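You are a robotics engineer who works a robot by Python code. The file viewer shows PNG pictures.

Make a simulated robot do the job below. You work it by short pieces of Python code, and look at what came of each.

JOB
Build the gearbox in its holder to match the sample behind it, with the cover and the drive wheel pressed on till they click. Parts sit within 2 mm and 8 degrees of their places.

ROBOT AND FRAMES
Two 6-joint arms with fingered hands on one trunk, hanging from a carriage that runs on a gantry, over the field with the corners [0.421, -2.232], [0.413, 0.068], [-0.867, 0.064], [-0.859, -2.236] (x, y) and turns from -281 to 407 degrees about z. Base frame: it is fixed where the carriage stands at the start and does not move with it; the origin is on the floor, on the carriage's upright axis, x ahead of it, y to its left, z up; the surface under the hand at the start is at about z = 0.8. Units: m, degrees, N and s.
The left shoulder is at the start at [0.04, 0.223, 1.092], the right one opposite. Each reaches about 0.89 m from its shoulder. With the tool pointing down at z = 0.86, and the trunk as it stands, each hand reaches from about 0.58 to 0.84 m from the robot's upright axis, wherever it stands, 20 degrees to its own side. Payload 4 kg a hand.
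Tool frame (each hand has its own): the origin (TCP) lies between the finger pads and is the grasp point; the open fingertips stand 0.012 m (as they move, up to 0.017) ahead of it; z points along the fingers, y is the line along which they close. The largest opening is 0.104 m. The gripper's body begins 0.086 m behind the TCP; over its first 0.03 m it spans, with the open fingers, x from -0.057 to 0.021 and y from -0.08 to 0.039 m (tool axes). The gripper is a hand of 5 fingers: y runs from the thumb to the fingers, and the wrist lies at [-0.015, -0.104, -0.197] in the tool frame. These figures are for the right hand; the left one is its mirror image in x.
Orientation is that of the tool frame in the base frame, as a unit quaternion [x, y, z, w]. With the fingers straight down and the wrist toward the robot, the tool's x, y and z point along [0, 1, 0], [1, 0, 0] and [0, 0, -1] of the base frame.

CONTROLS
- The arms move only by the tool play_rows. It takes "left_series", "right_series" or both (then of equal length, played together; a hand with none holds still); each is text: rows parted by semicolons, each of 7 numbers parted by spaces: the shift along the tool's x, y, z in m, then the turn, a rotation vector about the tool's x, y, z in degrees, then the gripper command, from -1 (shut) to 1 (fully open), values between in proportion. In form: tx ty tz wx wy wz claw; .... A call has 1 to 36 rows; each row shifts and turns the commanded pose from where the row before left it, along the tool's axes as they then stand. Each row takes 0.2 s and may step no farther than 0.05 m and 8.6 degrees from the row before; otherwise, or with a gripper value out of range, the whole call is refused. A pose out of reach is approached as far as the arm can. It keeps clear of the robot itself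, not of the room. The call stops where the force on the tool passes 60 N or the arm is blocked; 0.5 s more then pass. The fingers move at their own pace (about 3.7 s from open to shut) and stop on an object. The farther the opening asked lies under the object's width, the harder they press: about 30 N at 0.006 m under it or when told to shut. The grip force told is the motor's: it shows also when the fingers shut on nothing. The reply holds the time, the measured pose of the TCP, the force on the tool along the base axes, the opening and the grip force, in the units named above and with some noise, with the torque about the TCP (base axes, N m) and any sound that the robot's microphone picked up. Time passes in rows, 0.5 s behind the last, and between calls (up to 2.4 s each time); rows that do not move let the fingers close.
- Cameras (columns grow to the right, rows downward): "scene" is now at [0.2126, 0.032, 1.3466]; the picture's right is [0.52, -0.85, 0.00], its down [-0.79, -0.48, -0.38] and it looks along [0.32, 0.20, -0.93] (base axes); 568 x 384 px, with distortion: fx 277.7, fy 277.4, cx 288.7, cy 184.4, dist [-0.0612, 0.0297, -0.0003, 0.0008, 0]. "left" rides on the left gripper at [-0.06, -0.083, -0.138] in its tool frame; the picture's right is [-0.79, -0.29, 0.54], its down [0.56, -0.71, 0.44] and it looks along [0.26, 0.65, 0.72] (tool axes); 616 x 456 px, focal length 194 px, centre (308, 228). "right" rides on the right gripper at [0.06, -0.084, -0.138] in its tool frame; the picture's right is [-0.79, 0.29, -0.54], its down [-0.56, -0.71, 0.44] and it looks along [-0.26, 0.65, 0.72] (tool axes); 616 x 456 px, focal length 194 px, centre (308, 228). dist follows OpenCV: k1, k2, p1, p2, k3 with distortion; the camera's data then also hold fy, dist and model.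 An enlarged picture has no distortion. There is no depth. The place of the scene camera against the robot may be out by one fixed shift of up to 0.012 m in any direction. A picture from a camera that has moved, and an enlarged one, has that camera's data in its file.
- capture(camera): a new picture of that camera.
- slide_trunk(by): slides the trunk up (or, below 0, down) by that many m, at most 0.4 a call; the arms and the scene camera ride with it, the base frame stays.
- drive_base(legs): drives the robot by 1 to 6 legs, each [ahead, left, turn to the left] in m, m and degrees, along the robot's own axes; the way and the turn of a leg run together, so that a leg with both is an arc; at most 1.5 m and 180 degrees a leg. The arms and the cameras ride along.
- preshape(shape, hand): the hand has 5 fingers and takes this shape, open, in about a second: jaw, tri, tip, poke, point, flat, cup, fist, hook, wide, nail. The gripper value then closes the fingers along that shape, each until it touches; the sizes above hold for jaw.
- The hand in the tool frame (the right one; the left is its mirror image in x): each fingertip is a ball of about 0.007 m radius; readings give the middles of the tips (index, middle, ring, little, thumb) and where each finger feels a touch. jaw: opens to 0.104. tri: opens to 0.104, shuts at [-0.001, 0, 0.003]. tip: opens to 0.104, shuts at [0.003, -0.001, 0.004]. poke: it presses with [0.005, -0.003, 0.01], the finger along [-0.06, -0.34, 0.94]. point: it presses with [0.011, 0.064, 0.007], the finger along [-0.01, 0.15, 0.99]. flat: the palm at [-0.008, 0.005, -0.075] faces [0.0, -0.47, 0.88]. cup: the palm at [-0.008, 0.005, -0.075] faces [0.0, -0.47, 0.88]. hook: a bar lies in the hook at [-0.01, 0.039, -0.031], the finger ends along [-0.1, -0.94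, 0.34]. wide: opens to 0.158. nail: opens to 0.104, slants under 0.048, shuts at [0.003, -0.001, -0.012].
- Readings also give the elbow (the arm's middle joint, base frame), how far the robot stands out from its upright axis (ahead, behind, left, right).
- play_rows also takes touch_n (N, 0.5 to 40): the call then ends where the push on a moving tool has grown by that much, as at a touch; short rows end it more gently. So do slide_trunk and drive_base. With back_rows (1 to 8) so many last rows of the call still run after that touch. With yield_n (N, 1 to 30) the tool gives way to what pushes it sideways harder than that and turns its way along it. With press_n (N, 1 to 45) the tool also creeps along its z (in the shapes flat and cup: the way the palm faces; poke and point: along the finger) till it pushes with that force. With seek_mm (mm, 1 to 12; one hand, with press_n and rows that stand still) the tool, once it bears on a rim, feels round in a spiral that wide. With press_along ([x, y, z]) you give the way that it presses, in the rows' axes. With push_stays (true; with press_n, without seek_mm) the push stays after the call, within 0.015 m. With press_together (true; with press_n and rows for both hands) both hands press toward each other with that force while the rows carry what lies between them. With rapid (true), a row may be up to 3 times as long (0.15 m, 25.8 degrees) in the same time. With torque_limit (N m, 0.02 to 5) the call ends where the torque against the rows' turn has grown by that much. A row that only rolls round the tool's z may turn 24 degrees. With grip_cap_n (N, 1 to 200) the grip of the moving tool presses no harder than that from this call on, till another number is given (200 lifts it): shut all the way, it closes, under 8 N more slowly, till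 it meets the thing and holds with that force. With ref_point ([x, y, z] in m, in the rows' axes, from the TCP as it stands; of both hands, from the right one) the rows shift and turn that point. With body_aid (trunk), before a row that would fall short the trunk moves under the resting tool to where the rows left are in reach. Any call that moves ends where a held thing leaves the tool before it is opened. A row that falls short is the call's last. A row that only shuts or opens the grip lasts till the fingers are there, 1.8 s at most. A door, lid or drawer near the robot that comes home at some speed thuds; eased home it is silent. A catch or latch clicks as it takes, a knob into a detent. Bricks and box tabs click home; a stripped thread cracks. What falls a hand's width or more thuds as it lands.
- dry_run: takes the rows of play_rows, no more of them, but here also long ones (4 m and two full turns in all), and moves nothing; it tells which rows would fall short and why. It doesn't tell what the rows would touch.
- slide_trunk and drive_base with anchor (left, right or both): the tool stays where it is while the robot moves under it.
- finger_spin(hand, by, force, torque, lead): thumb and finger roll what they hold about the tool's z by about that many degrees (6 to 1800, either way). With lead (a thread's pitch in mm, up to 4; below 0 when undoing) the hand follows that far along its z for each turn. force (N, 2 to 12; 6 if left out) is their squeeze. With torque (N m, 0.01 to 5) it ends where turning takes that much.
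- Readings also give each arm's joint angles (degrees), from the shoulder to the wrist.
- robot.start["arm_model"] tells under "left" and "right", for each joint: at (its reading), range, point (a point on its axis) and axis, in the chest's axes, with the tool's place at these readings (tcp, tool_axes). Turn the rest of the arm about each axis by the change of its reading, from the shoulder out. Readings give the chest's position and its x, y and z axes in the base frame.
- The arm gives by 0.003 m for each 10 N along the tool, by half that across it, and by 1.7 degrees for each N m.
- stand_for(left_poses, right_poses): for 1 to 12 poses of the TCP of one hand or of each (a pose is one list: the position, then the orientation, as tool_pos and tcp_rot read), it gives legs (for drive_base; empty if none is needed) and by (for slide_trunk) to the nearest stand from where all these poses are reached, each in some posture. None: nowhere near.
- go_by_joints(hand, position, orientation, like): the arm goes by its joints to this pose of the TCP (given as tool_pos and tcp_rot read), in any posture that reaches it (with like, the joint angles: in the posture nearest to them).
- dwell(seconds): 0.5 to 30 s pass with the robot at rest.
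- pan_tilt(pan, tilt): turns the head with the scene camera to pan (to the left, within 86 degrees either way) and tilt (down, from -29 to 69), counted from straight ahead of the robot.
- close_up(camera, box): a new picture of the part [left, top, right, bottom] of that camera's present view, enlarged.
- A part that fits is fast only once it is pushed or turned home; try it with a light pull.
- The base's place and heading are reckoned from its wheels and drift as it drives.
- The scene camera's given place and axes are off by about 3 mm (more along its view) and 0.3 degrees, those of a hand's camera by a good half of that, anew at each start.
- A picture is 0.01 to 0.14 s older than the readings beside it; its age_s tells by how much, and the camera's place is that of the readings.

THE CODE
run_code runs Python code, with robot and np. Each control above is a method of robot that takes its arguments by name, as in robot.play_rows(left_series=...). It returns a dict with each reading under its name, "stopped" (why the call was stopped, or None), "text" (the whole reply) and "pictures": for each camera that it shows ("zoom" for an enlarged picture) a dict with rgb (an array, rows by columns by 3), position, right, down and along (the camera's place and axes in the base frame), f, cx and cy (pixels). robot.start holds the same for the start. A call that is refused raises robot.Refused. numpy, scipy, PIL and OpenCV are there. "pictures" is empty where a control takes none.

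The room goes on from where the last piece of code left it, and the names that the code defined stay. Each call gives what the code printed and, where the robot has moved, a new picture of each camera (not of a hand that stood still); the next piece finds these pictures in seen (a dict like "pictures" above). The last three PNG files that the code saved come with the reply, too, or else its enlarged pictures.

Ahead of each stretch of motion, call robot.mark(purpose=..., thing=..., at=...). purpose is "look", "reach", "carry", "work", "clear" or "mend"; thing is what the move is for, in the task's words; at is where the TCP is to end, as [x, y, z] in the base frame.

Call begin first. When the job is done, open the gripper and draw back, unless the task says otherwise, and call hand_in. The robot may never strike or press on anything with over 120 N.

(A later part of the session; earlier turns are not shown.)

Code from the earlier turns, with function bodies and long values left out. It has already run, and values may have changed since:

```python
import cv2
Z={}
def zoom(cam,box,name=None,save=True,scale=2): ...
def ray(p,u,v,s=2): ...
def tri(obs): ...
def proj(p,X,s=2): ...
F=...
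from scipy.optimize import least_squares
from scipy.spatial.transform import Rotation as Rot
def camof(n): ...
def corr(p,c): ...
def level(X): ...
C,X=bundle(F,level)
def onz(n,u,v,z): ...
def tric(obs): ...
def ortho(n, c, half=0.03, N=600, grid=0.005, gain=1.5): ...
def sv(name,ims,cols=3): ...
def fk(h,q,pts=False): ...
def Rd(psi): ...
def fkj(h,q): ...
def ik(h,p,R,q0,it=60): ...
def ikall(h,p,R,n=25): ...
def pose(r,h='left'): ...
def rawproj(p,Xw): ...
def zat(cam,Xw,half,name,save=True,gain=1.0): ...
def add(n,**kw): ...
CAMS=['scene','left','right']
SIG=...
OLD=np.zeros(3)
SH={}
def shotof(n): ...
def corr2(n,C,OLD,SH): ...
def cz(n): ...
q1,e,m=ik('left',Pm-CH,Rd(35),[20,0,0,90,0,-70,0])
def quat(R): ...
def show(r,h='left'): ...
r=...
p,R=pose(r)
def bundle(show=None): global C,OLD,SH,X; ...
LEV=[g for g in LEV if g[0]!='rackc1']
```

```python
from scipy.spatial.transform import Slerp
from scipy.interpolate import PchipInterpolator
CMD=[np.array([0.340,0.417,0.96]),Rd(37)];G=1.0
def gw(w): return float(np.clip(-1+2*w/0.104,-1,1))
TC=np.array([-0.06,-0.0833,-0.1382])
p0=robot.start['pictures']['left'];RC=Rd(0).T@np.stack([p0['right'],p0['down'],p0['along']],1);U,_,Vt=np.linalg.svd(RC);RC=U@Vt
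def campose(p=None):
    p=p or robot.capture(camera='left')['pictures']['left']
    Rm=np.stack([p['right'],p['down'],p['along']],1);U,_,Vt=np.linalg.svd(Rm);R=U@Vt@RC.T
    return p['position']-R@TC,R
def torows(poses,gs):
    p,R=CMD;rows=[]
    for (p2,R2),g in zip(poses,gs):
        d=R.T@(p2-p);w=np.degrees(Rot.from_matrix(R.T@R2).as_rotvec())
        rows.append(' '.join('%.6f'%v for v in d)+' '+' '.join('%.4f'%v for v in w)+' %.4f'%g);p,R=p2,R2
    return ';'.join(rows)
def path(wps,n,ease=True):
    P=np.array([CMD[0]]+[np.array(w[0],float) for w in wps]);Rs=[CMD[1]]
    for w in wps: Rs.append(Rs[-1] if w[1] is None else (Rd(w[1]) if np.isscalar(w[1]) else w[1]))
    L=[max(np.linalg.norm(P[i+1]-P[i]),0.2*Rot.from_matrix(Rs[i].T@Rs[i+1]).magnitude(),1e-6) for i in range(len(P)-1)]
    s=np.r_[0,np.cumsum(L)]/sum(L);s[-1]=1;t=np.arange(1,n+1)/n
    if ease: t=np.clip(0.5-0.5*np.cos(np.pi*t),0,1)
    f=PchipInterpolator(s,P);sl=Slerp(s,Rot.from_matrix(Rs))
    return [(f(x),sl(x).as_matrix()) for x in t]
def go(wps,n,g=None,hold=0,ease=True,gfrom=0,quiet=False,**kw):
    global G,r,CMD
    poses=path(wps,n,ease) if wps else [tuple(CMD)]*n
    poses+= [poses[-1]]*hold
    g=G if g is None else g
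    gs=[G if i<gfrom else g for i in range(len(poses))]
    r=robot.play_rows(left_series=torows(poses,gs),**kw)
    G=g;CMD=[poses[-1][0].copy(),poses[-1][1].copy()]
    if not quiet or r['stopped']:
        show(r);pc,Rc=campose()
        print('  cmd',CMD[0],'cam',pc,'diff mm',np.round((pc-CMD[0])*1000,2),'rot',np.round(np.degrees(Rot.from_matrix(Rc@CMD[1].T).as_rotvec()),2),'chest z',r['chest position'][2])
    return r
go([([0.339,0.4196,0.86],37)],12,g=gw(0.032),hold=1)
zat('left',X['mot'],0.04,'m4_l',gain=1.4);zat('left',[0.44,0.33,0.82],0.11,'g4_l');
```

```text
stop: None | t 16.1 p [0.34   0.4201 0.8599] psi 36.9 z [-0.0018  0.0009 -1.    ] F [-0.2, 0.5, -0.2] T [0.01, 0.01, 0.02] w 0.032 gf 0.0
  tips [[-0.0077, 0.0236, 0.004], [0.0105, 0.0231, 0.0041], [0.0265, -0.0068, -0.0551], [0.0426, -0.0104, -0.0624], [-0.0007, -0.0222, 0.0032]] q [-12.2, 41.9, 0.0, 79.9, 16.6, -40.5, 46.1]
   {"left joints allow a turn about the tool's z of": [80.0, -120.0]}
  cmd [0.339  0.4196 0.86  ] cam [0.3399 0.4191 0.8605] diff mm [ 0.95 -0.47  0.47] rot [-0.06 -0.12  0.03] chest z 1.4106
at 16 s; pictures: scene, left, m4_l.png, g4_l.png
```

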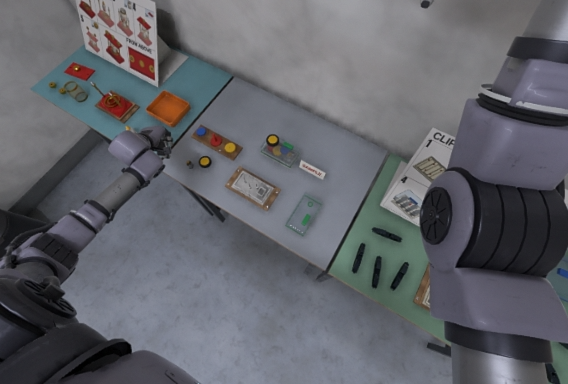

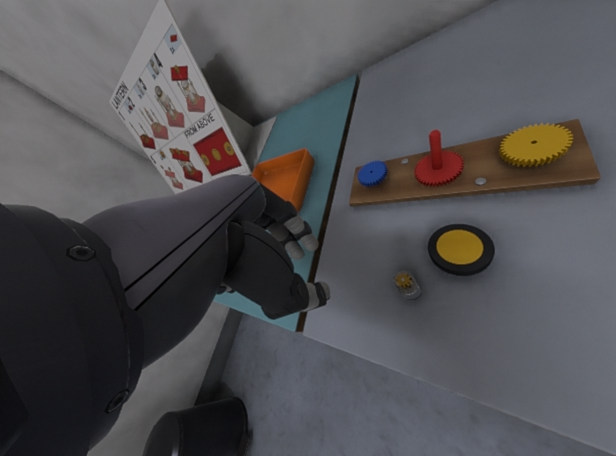

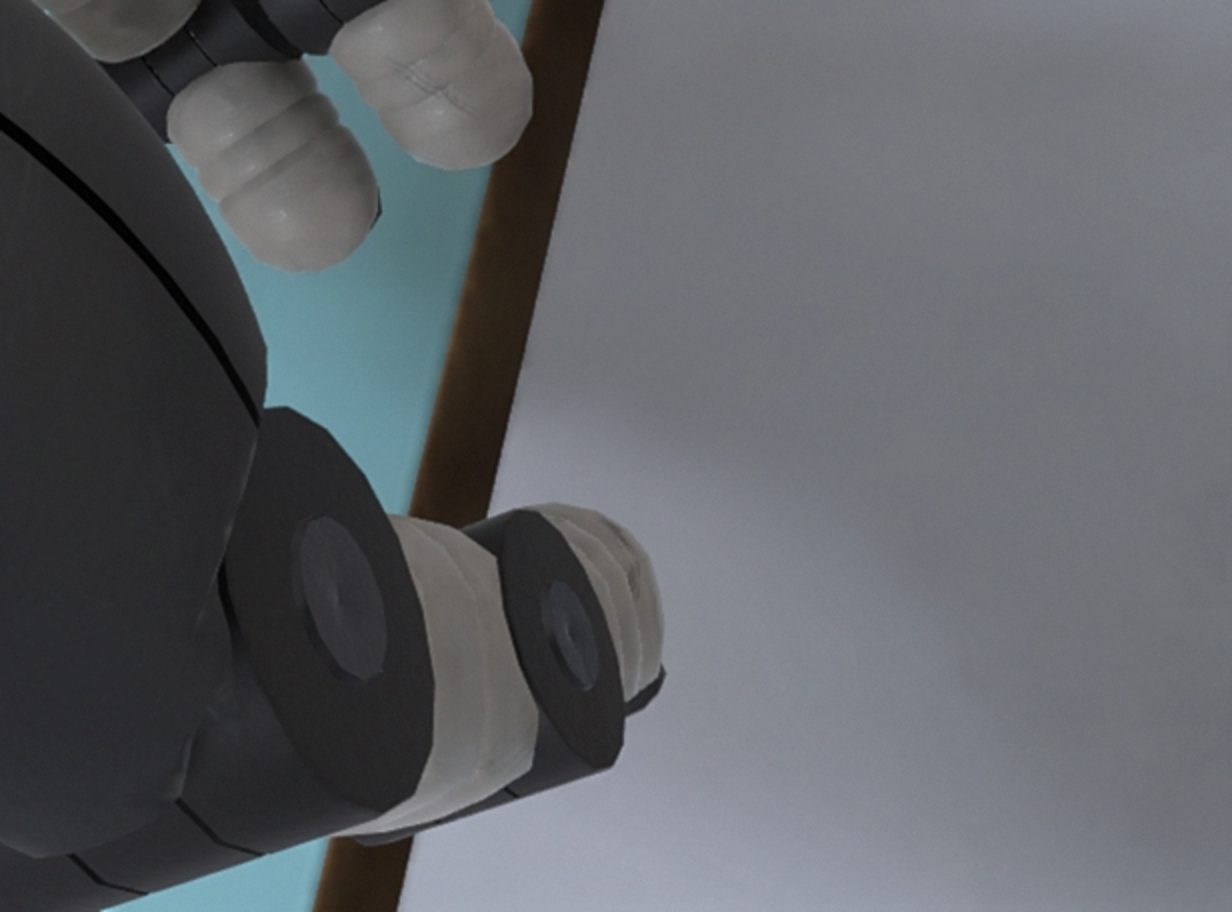

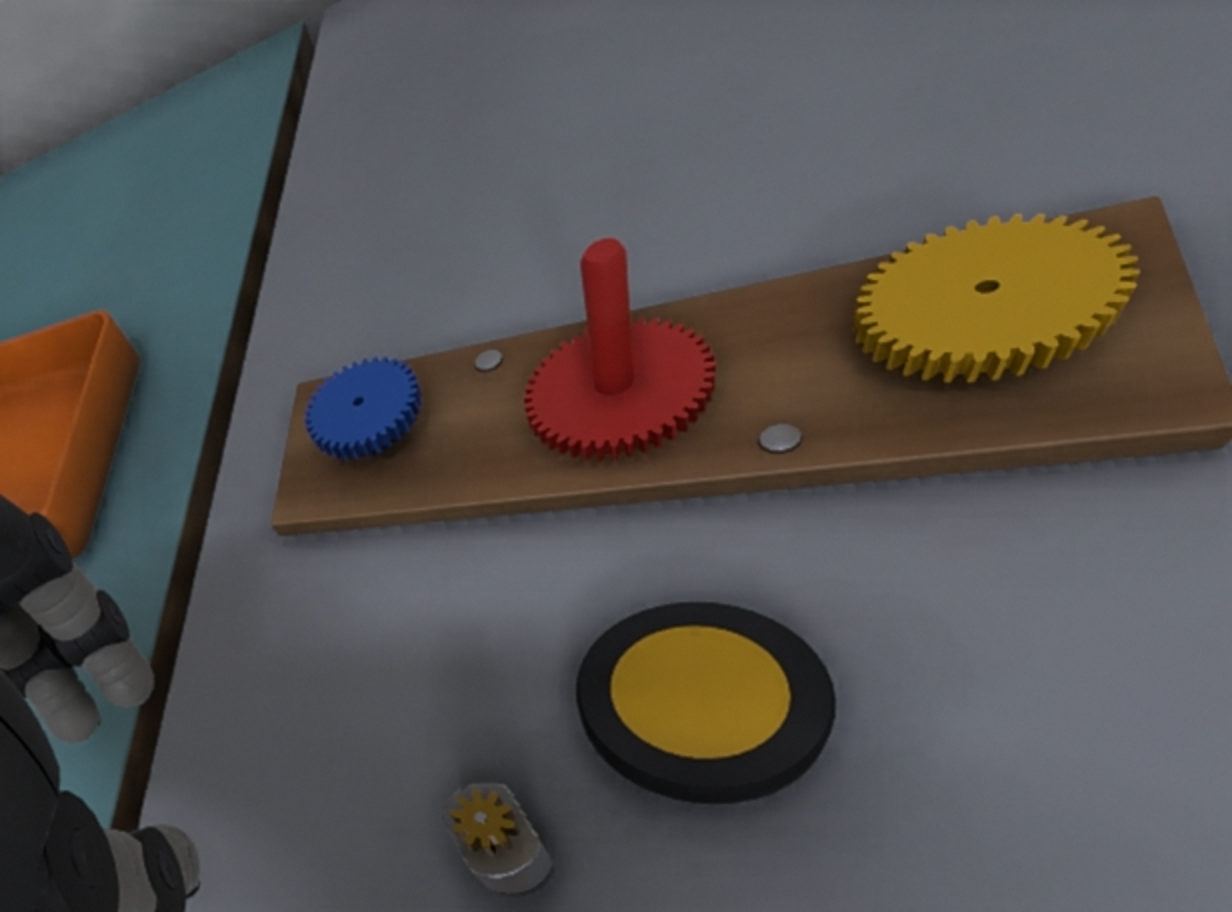

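```python
print(r['text'])
add('g4_l',blue=(358,401),yellow=(987.5,286.5),redtop=(605,251),rs1=(780,437),rs2=(488,360),wheel=(700,689))
m=onz('g4_l',480,817,X['mot'][2]);print(m)
for k in ('blue','yellow','redtop','rs1','rs2','wheel'): print(k,proj(cz('g4_l'),X[k]))
zat('left',m,0.022,'m5_l',gain=1.4);zat('scene',m,0.022,'m5_s',gain=1.4)
```

```text
time_s: 16.1
left_tool_pos: [0.34, 0.4201, 0.8599]
left_tcp_rot: [0.447, 0.895, 0.0, -0.001]
left_force: [-0.2, 0.5, -0.2]
left_torque: [0.01, 0.01, 0.02]
left_gripper_width: 0.032
left_gripper_force: 0.0
left_shape: tri
left_fingertips: [[-0.0077, 0.0236, 0.004], [0.0105, 0.0231, 0.0041], [0.0265, -0.0068, -0.0551], [0.0426, -0.0104, -0.0624], [-0.0007, -0.0222, 0.0032]]
left_joint angles: [-12.2, 41.9, 0.0, 79.9, 16.6, -40.5, 46.1]
left_elbow: [-0.0321, 0.2586, 1.1527]
right_tool_pos: [0.5876, -0.1316, 1.4503]
right_tcp_rot: [0.707, 0.707, -0.001, 0.001]
right_force: [0.2, 0.4, -0.5]
right_torque: [0.0, 0.0, -0.02]
right_gripper_width: 0.1035
right_gripper_force: 0.1
right_shape: jaw
right_fingertips: [[0.0108, 0.0574, 0.0027], [-0.0101, 0.0592, 0.0036], [-0.0309, 0.059, 0.0], [-0.0554, 0.0544, -0.0168], [-0.0004, -0.0588, 0.0018]]
right_joint angles: [86.3, -23.5, 0.0, 58.4, 163.9, 109.4, -167.2]
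right_elbow: [0.3059, -0.2819, 1.4206]
left joints allow a turn about the tool's z of: [80.0, -120.0]
trunk travel left (down, up): [-0.584, 0.216]
robot x, y, heading: [-0.0471, -0.1959, 0.1]
stands out: [0.714, 0.094, 0.68, 0.296]
chest position: [-0.0505, -0.1957, 1.4106]
chest axes: [[1.0, -0.0001, 0.0], [0.0001, 1.0, 0.0], [0.0, 0.0, 1.0]]
head pan, tilt: [31.3, 67.9]
[0.3456 0.3512 0.8339]
blue [359.8935 399.771 ]
yellow [989.7343 283.1155]
redtop [604.8893 247.5743]
rs1 [782.9699 434.3926]
rs2 [489.6831 358.2415]
wheel [699.7635 687.8231]
at 16 s; pictures: m5_l.png, m5_s.png
```

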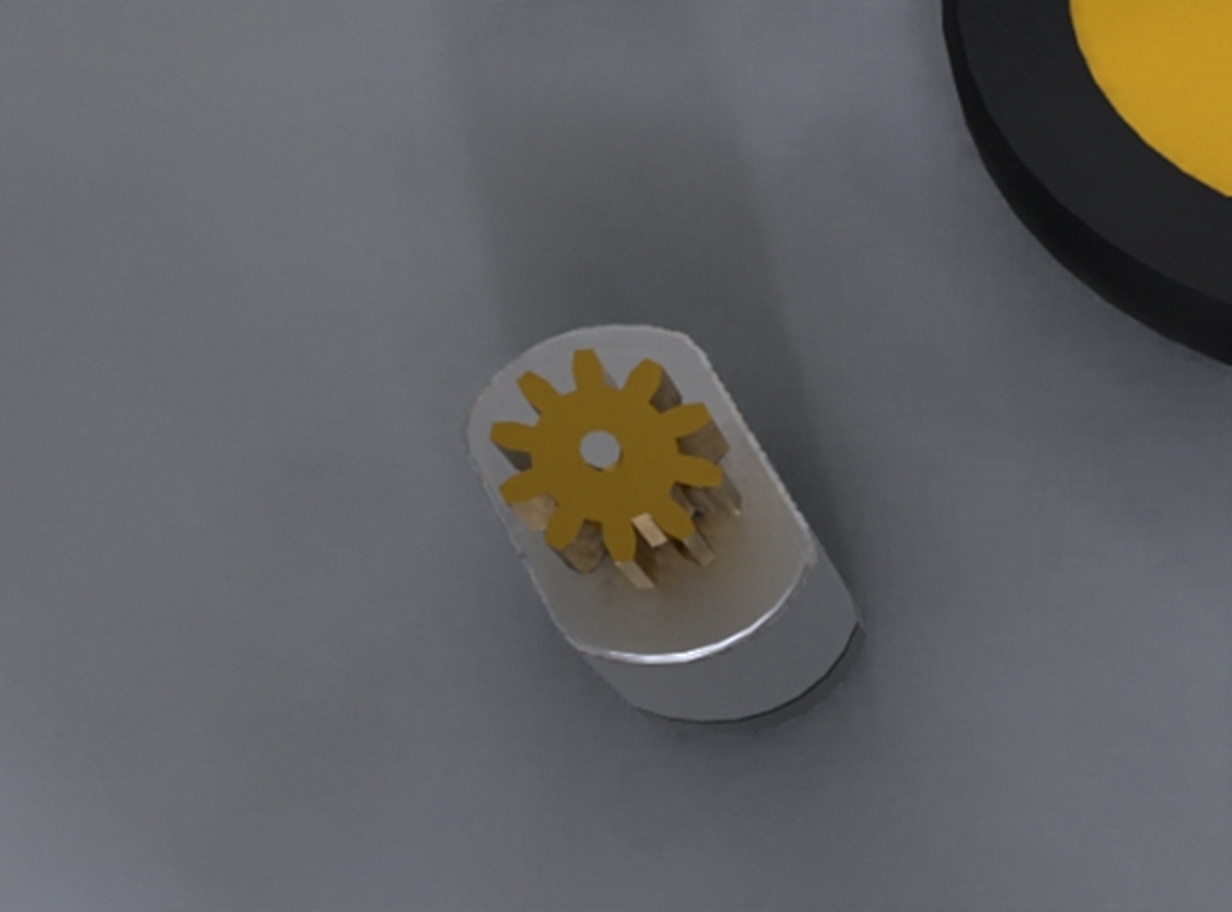

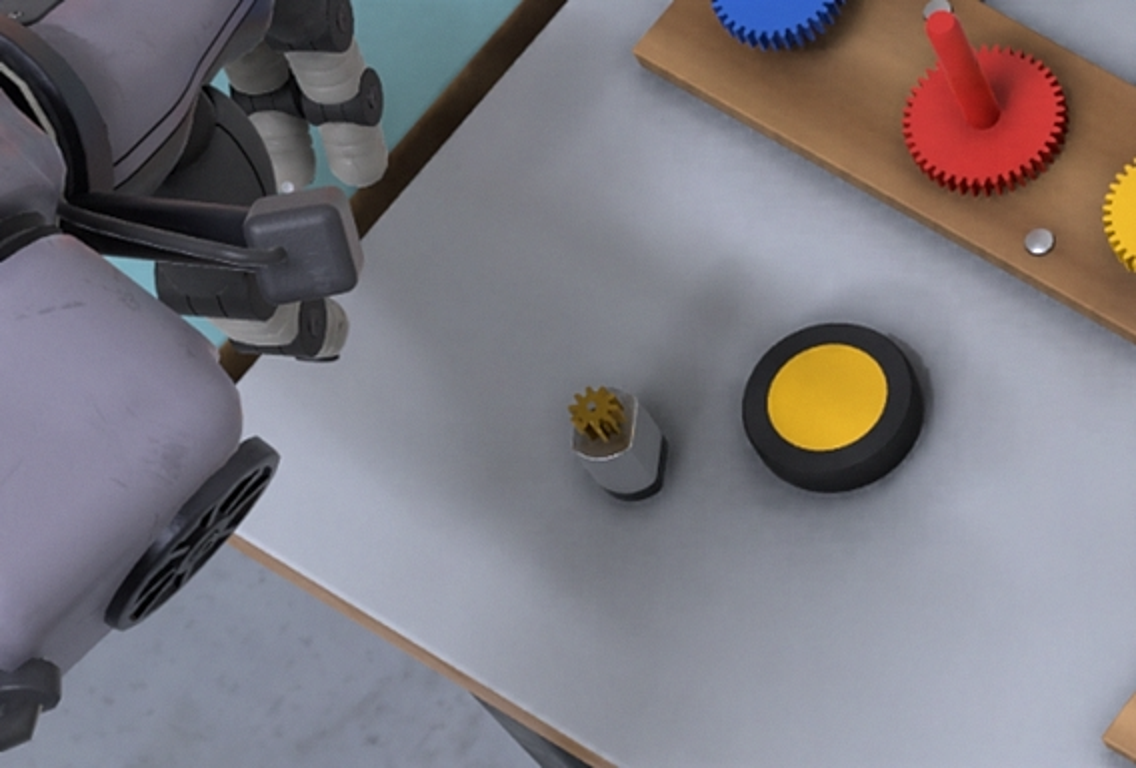

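```python
F['mot2']=[('m5_l',600,449),('m5_s',592,405)]
add('m5_s',wheel=(827.5,397),rs1=(1039,241),redtop=(941,23))
bundle(['mot','mot2','blue','yellow','redtop','wheel','rs1','pin1','pin2','pin3','so1','so3'])
pc,Rc=campose(Z['m4_l'])
for t in r['left_fingertips']:
    W=pc+Rc@np.array(t);print(proj(cz('m4_l'),W),proj(Z['m4_l'],W),2*Z['m4_l']['f']/((W-Z['m4_l']['position'])@Z['m4_l']['along'])/1000)
zb=X['mot2'][2]-0.0105
c=[onz('m5_l',*uv,zb) for uv in ((692,338),(812,540),(466,438),(566,637))];print(np.array(c))
for a,b in ((0,1),(2,3)): d=c[a]-c[b];print(np.degrees(np.arctan2(d[1],d[0])))
sv('o1',[ortho(n,[*X['mot2'][:2],zb],half=0.015,N=480,grid=0.0025) for n in ('m5_l','m5_s')],2)
```

```text
scene [-5.2414 -1.7325 -0.3781] [ 0.186   0.1356 -0.0352]
left [ 0.1205 -0.2678 -1.4077] [-0.1186  0.0112  0.0177]
right [-0.704   0.06    0.8872] [0.0409 0.0418 0.0444]
left [0.112 0.035 1.551] [-0.3  0.  -0.4] [-0.07 -0.05  0.08]
left [0.162 0.231 1.231] [ 0.1  0.  -0.2] [-0.12 -0.08 -0.03]
left [0.309 0.321 0.999] [-0.2 -0.3  0.2] [-0.01  0.12  0.03]
left [0.31  0.319 1.098] [ 0.5  0.  -0.5] [ 0.04  0.03 -0.06]
right [ 0.505 -0.07   1.59 ] [-0.2  0.3  0.4] [-0.04  0.05  0.13]
right [0.556 0.125 1.269] [-0.3 -0.3  0.1] [ 0.1   0.   -0.06]
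scene [ 0.162 -0.164  1.666] [-0. -0. -0.] [ 0.   -0.01 -0.  ]
scene [0.213 0.032 1.347] [0. 0. 0.] [-0.    0.01  0.  ]
old [-0.0005 -0.0001 -0.0003]
mot [0.3387 0.4195 0.8336] [0.8, 1.5, 3.1, 0.5]
mot2 [0.3458 0.351  0.8337] [0.5, 0.9]
blue [0.4689 0.3937 0.8244] [0.2, 0.2, 0.3, 0.3, 1.0]
yellow [0.4697 0.2656 0.8222] [0.5, 0.3, 0.3, 0.8, 0.3, 0.1]
redtop [0.4689 0.3295 0.8574] [1.3, 1.8, 0.4, 0.5, 1.4, 3.2]
wheel [0.3834 0.3146 0.8115] [0.5, 2.0, 0.2, 1.9, 1.2, 1.2, 2.9]
rs1 [0.4484 0.2976 0.8085] [0.7, 0.7, 0.4, 1.1, 0.7, 0.9, 2.8]
pin1 [0.3932 0.1489 0.8455] [0.6, 0.9, 0.7, 0.3]
pin2 [0.3853 0.1241 0.8455] [0.9, 1.1, 0.5, 0.2]
pin3 [0.3953 0.1023 0.8455] [0.6, 0.5, 1.3, 0.6]
so1 [0.4037 0.0926 0.8203] [2.7, 1.8, 1.1, 2.8, 2.2]
so3 [0.3769 0.0709 0.8203] [1.0, 0.4, 0.9, 0.7, 0.7]
[469.4671  98.4161] [473.9204  98.1321] 11.54218870822215
[309.7199 212.546 ] [313.0196 212.9741] 11.27280347180301
[-315.1452  412.5904] [-318.2306  412.2658] 16.231187426664082
[-592.488   564.2646] [-598.3325  564.8716] 16.66858378228178
[578.9671 616.9784] [583.8854 620.4899] 13.638113045648264
[[0.3554 0.3484 0.8232]
 [0.3444 0.3417 0.8232]
 [0.3477 0.3605 0.8232]
 [0.3369 0.3541 0.8232]]
31.2549950701955
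30.333686144444883
at 16 s; pictures: o1.png
```

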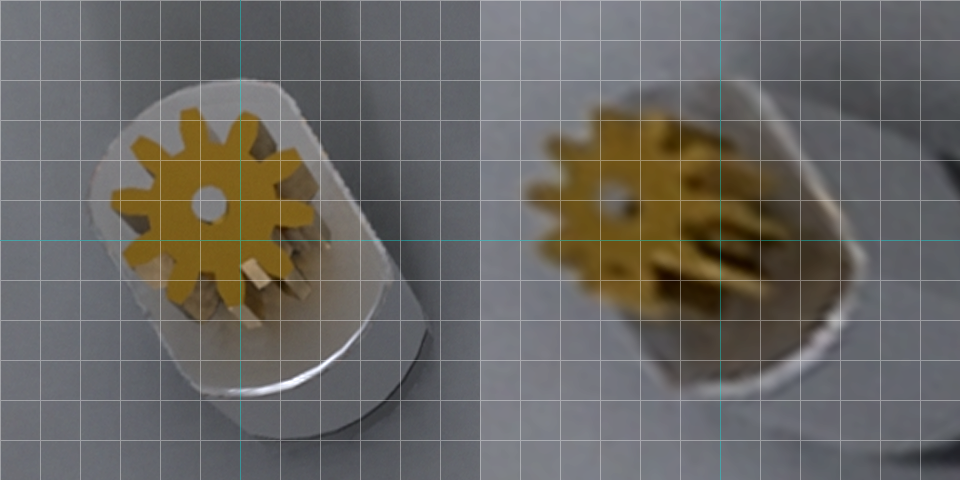

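```python
Pg=np.array([0.3458,0.3510,0.8192])-Rd(31)@[0.0016,0.0016,0.0037];print(Pg)
robot.mark(purpose='reach',thing='motor',at=Pg.tolist())
OFF=np.array([0.0005,-0.0002,0.0003])
go([(Pg+[0,0,0.027]-OFF,31)],6)
zat('left',X['mot2'],0.03,'m6_l',gain=1.4);zat('left',[0.44,0.33,0.82],0.09,'g6_l');print(proj(cz('m6_l'),X['mot2']))
for k in ('blue','yellow','redtop','rs1','rs2','wheel'): print(k,proj(cz('g6_l'),X[k]))
```

```text
[0.3453 0.3488 0.8229]
stop: None | t 17.7 p [0.3452 0.3486 0.8501] psi 31.0 z [-0.0008  0.0027 -1.    ] F [0.4, -0.2, -0.6] T [-0.01, -0.02, -0.02] w 0.032 gf 0.1
  tips [[-0.0077, 0.0236, 0.004], [0.0105, 0.0231, 0.0041], [0.0265, -0.0068, -0.0551], [0.0426, -0.0104, -0.0624], [-0.0007, -0.0222, 0.0032]] q [-13.4, 34.9, 0.0, 86.9, 9.9, -43.5, 43.0]
   {"left joints allow a turn about the tool's z of": [110.0, -140.0]}
  cmd [0.3448 0.349  0.8496] cam [0.3466 0.3487 0.8508] diff mm [ 1.87 -0.32  1.15] rot [0.22 0.03 0.01] chest z 1.4106
[617.6767 444.6259]
blue [360.2833 399.9044]
yellow [965.4779 231.9034]
redtop [548.3832 212.8197]
rs1 [797.9209 415.8132]
rs2 [519.0204 337.3177]
wheel [694.9257 727.7733]
at 18 s; pictures: scene, left, m6_l.png, g6_l.png
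```

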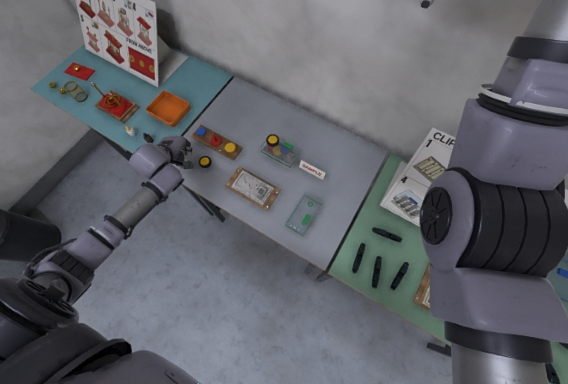

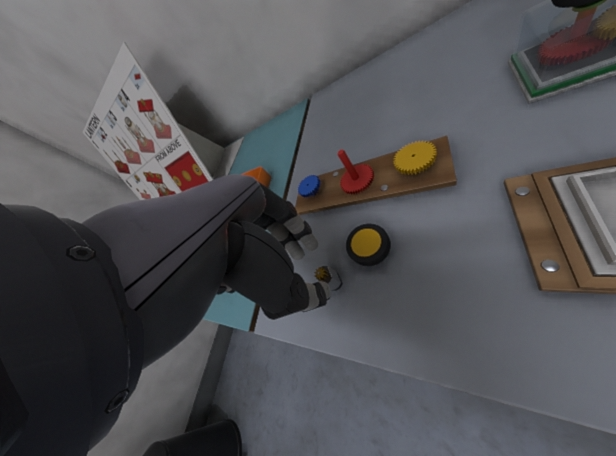

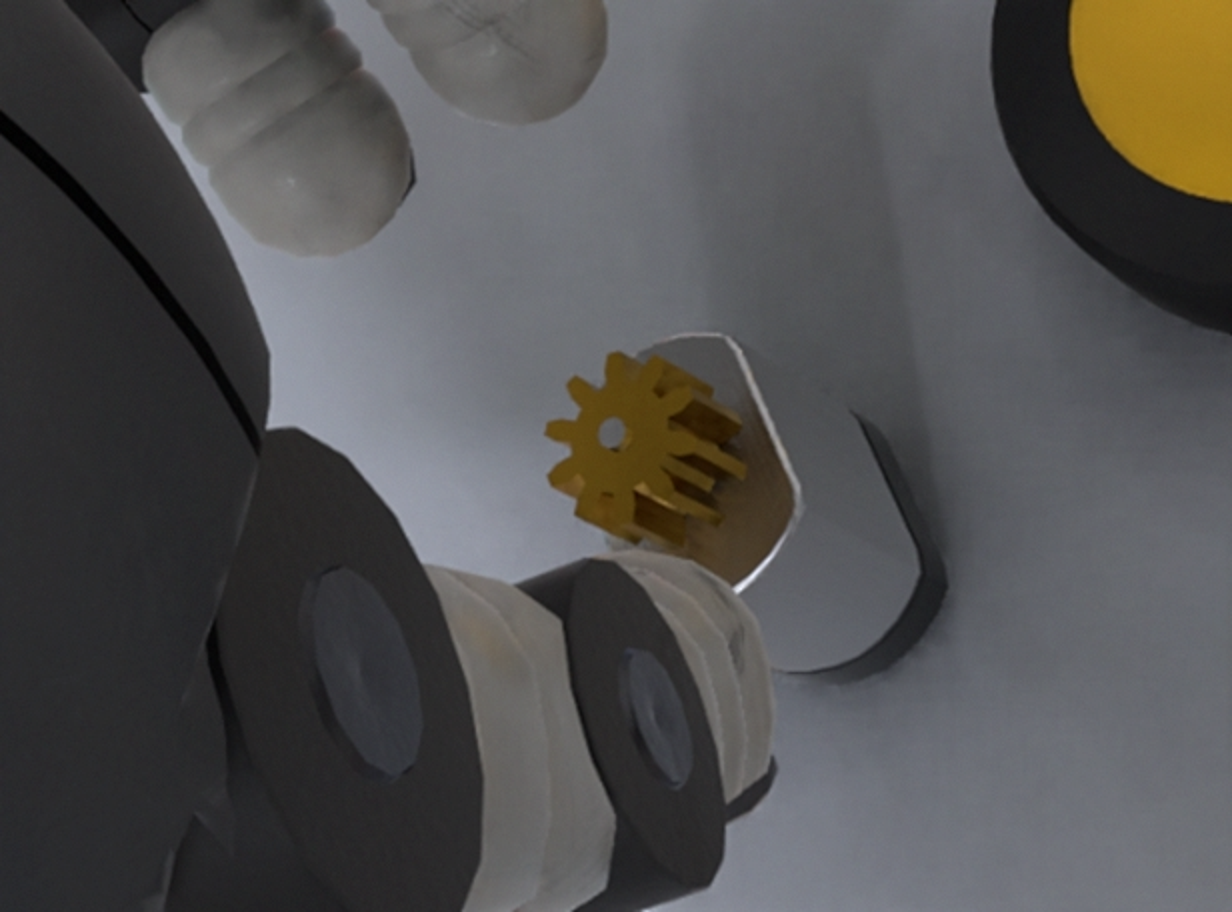

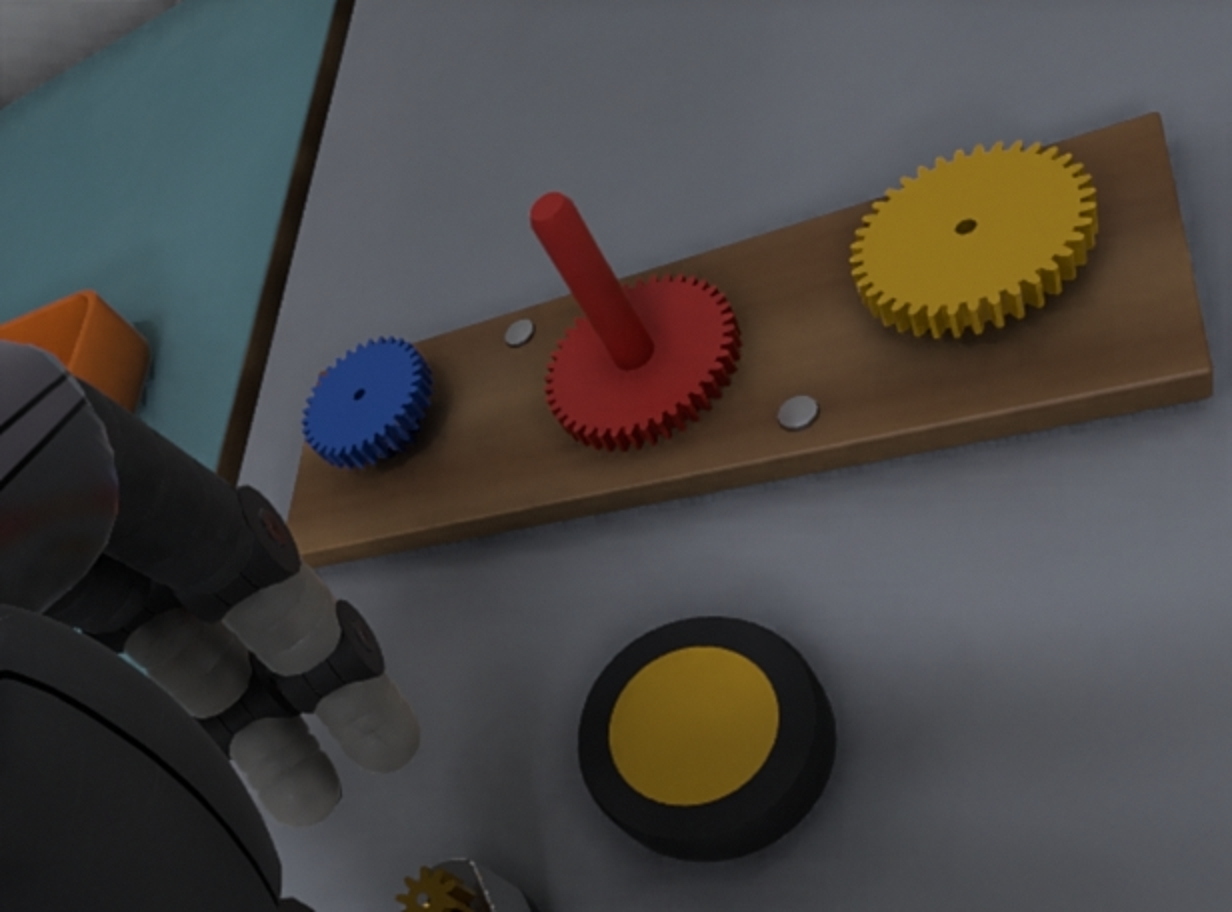

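```python
from scipy import ndimage as ndi
def detect(n,k,dbg=None):
    rad={'h':0.0037,'r':0.0035,'b':0.0018,'y':0.0018,'w':0.015,'c':0.009}[k[0]]
    half=rad+0.005;N=200;im=ortho(n,X[k],half,N,0,1.0).astype(float);im=cv2.GaussianBlur(im,(0,0),1.2)
    Rr,Gg,Bb=im[...,0],im[...,1],im[...,2];S=Rr+Gg+Bb+1
    if k[:2] in ('hs','rs'): m=((Rr-Bb)/S<0.07)&(S>60)
    elif k in ('blue','yellow'): m=S<0.68*np.median(S)
    elif k=='wheel': v=Rr-Bb;m=v>0.5*np.median(v[80:120,80:120])
    elif k=='cring': v=Gg-Rr;m=v>0.5*(np.percentile(v,92)+np.percentile(v,30))
    m=ndi.binary_fill_holes(ndi.binary_opening(m,iterations=2));lab,nl=ndi.label(m)
    if nl==0: return None
    A0=np.pi*(rad*N/2/half)**2;best=None
    for i in range(1,nl+1):
        yy,xx=np.nonzero(lab==i);a=len(yy)/A0
        if not 0.7<a<1.3 or min(yy.min(),xx.min())==0 or max(yy.max(),xx.max())==N-1: continue
        ev=np.linalg.eigvalsh(np.cov(xx,yy))
        if ev[0]/ev[1]<(0.72 if k[:2] in('hs','rs') else 0.85 if k!='wheel' else .95): continue
        best=(xx.mean()+.5,yy.mean()+.5,a)
    if dbg is not None:
        d=np.clip(im*1.5,0,255).astype(np.uint8);d[m^ndi.binary_erosion(m)]=(0,255,0) if best else (255,0,0);dbg.append(d)
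    if not best: return None
    W=X[k]-np.array([best[1]-N/2,best[0]-N/2,0])*2*half/N
    return tuple(proj(cz(n),W))
NS=[10]
def fitshot(obs,ps=1.2e-3,rs=0.15):
    s=shotof(obs[0][0])
    def res(x):
        out=[x/([ps]*3+[np.radians(rs)]*3)]
        for n,W,uv in obs:
            w=(W-Z[n]['position'])@Z[n]['along']
            out.append((proj(corr2(n,C,OLD,{s:x}),W)-uv)/np.hypot(1,0.0001*2*Z[n]['f']/w))
        return np.concatenate(out)
    o=least_squares(res,np.zeros(6),x_scale=1e-3,loss='soft_l1',f_scale=2);SH[s]=o.x
    return np.round(np.linalg.norm(o.fun[6:].reshape(-1,2),axis=1),1)
def truepose(n): return campose(corr(Z[n],SH.get(shotof(n),np.zeros(6))))
def loc(keys,keep=True,dbgim=False):
    global OFF,TP
    NS[0]+=1;obs=[];dbg=[];p=robot.capture(camera='left')['pictures']['left'];got=[]
    for k in keys:
        uv,w=rawproj(p,X[k])
        if w<0 or not(5<uv[0]<611 and 5<uv[1]<451): continue
        n='%s_%d_l'%(k,NS[0]);zat('left',X[k],0.03 if k=='wheel' else 0.016,n,False)
        d=detect(n,k,dbg)
        if d:
            obs.append((n,X[k],np.array(d)));got.append(k)
            if keep: add(n,**{k:d})
    if dbgim and dbg: sv('dbg',dbg,5)
    if not obs: print('no marks');return
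    e=fitshot(obs);TP=truepose(obs[0][0]);OFF=TP[0]-CMD[0]
    print('loc',dict(zip(got,e.tolist())),'tool',TP[0],'off mm',np.round(OFF*1000,2),'rot',np.round(np.degrees(Rot.from_matrix(TP[1]@CMD[1].T).as_rotvec()),2))
loc(['hs1','hs2','rs1','rs2','blue','yellow','wheel'],dbgim=True)
add('m6_l',mot2=(611,433));add('g6_l',redtop=(549,207))
bundle(['mot2','blue','yellow','redtop','wheel','rs1','hs1','hs2','pin1','pin2','pin3','so1','so3'])
for n,c in (('m3_l',[0.34,0.417,0.96]),('m5_l',[0.339,0.4196,0.86]),('m6_l',CMD[0])): print(n,(truepose(n)[0]-c)*1000,truepose(n)[1][:,2])
```

```text
loc {'hs1': 1.5, 'hs2': 0.4, 'rs1': 1.1, 'rs2': 0.6, 'blue': 0.4, 'yellow': 1.3, 'wheel': 1.5} tool [0.3462 0.3483 0.8493] off mm [ 1.46 -0.71 -0.3 ] rot [ 0.33 -0.07  0.32]
scene [-5.8315 -1.8994 -0.5479] [ 0.1692  0.1714 -0.0188]
left [ 0.2805 -0.158  -1.4689] [-0.1346 -0.0026 -0.0063]
right [-0.7238  0.0248  0.7489] [0.0255 0.0387 0.0397]
left [0.112 0.035 1.551] [-0.3 -0.1 -0.5] [-0.04 -0.04  0.11]
left [0.162 0.231 1.231] [-0.3 -0.  -0.4] [-0.1  -0.05 -0.  ]
left [0.306 0.254 0.989] [0.8 0.3 0.4] [-0.14 -0.08 -0.16]
left [0.309 0.321 0.999] [-0.3 -0.3  0.2] [0.03 0.13 0.06]
left [0.31  0.319 1.098] [ 0.4 -0.  -0.5] [ 0.07  0.04 -0.02]
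right [ 0.505 -0.07   1.59 ] [-0.2  0.3  0.4] [-0.06  0.07  0.14]
right [0.556 0.125 1.269] [-0.2 -0.3  0.1] [ 0.1  -0.01 -0.08]
scene [ 0.162 -0.164  1.666] [-0. -0.  0.] [ 0.   -0.01 -0.  ]
scene [0.213 0.032 1.347] [ 0.  0. -0.] [-0.    0.01  0.  ]
old [-0.0005 -0.0004 -0.0003]
mot2 [0.3459 0.351  0.8332] [0.5, 1.4, 0.6]
blue [0.4689 0.3936 0.8245] [0.3, 0.2, 0.4, 0.3, 1.0, 0.1]
yellow [0.4696 0.2655 0.8222] [0.5, 0.5, 0.3, 0.8, 0.2, 0.1, 0.3]
redtop [0.4689 0.3293 0.8574] [1.5, 1.5, 0.2, 0.5, 1.3, 3.4, 1.2]
wheel [0.3833 0.3146 0.8118] [1.3, 2.0, 0.4, 2.4, 1.3, 1.3, 2.4, 2.3]
rs1 [0.4483 0.2974 0.8085] [0.6, 0.7, 0.2, 0.9, 0.5, 1.0, 3.0, 0.7]
hs1 [0.4189 0.197  0.8059] [0.6, 1.0, 0.8, 0.9, 1.3, 0.7, 1.7, 1.2]
hs2 [0.3608 0.1968 0.8058] [0.4, 1.2, 1.1, 0.4, 0.8]
pin1 [0.393  0.1488 0.8459] [0.7, 0.9, 0.7, 0.4]
pin2 [0.3851 0.124  0.8459] [1.0, 1.2, 0.5, 0.2]
pin3 [0.395  0.1022 0.846 ] [0.6, 0.5, 1.4, 0.7]
so1 [0.4035 0.0925 0.8208] [2.7, 1.9, 1.1, 2.8, 2.2]
so3 [0.3766 0.0708 0.8208] [1.0, 0.3, 0.9, 0.7, 0.7]
m3_l [ 0.5108 -0.67   -0.3956] [ 0.0032 -0.0026 -1.    ]
m5_l [ 1.404  -0.4315  0.4477] [ 0.0018 -0.0026 -1.    ]
m6_l [ 1.4647 -0.6031  0.2948] [-0.0008  0.0036 -1.    ]
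at 18 s; pictures: dbg.png
```

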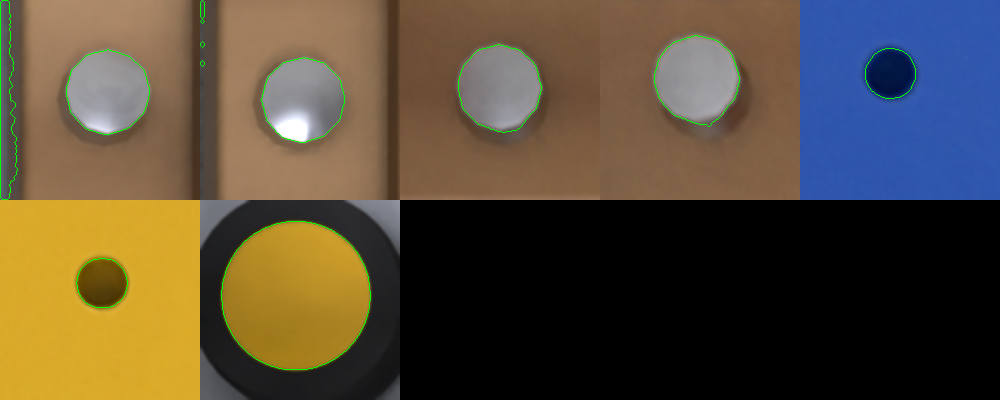

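```python
OFF=np.array([0.00145,-0.00055,0.0003])
Pg=np.array([0.3459,0.3510,0.8190])-Rd(31)@[0.0016,0.0016,0.0037]
go([(Pg-OFF,31)],5,quiet=True)
go([],6,g=-1,grip_cap_n=7)
loc(['hs1','hs2','rs1','rs2','blue','yellow','wheel'])
zat('left',X['mot2']-[0,0,0.012],0.03,'m7_l',gain=1.4);print(proj(cz('m7_l'),X['mot2']))
zat('scene',X['mot2'],0.03,'m7_s',gain=1.4);print(proj(cz('m7_s'),X['mot2']))
```

```text
stop: None | t 21.4 p [0.3451 0.3503 0.8234] psi 31.1 z [ 0.002   0.0035 -1.    ] F [0.8, -0.2, -0.5] T [-0.02, 0.04, 0.04] w 0.0127 gf 6.9
  tips [[-0.007, 0.013, 0.0036], [0.0102, 0.0111, 0.0037], [0.0273, -0.0062, -0.065], [0.0429, -0.0066, -0.0702], [0.0004, -0.0165, 0.003]] q [-11.4, 32.1, 0.0, 81.1, 8.8, -39.6, 40.7]
   {'left_mean force': [0.11, -0.04, 0.19], 'left_touch': [[-0.0033, 0.0094, 0.0041], [0.0067, 0.0067, 0.0035], None, None, [0.0004, -0.0095, 0.0034]], 'right_mean force': [-0.07, 0.12, 0.04], "left joints allow a turn about the tool's z of": [100.0, -130.0]}
  cmd [0.3439 0.3494 0.8224] cam [0.3438 0.3493 0.8241] diff mm [-0.14 -0.01  1.71] rot [ 0.24 -0.02  0.06] chest z 1.4106
loc {'hs1': 0.6, 'hs2': 0.2, 'rs1': 1.3, 'blue': 0.6, 'yellow': 0.2, 'wheel': 0.4} tool [0.345  0.3487 0.8234] off mm [ 1.06 -0.63  1.04] rot [ 0.17 -0.03  0.06]
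[492.5506 409.9764]
[585.0582 405.9116]
at 21 s; pictures: scene, left, m7_l.png, m7_s.png
```

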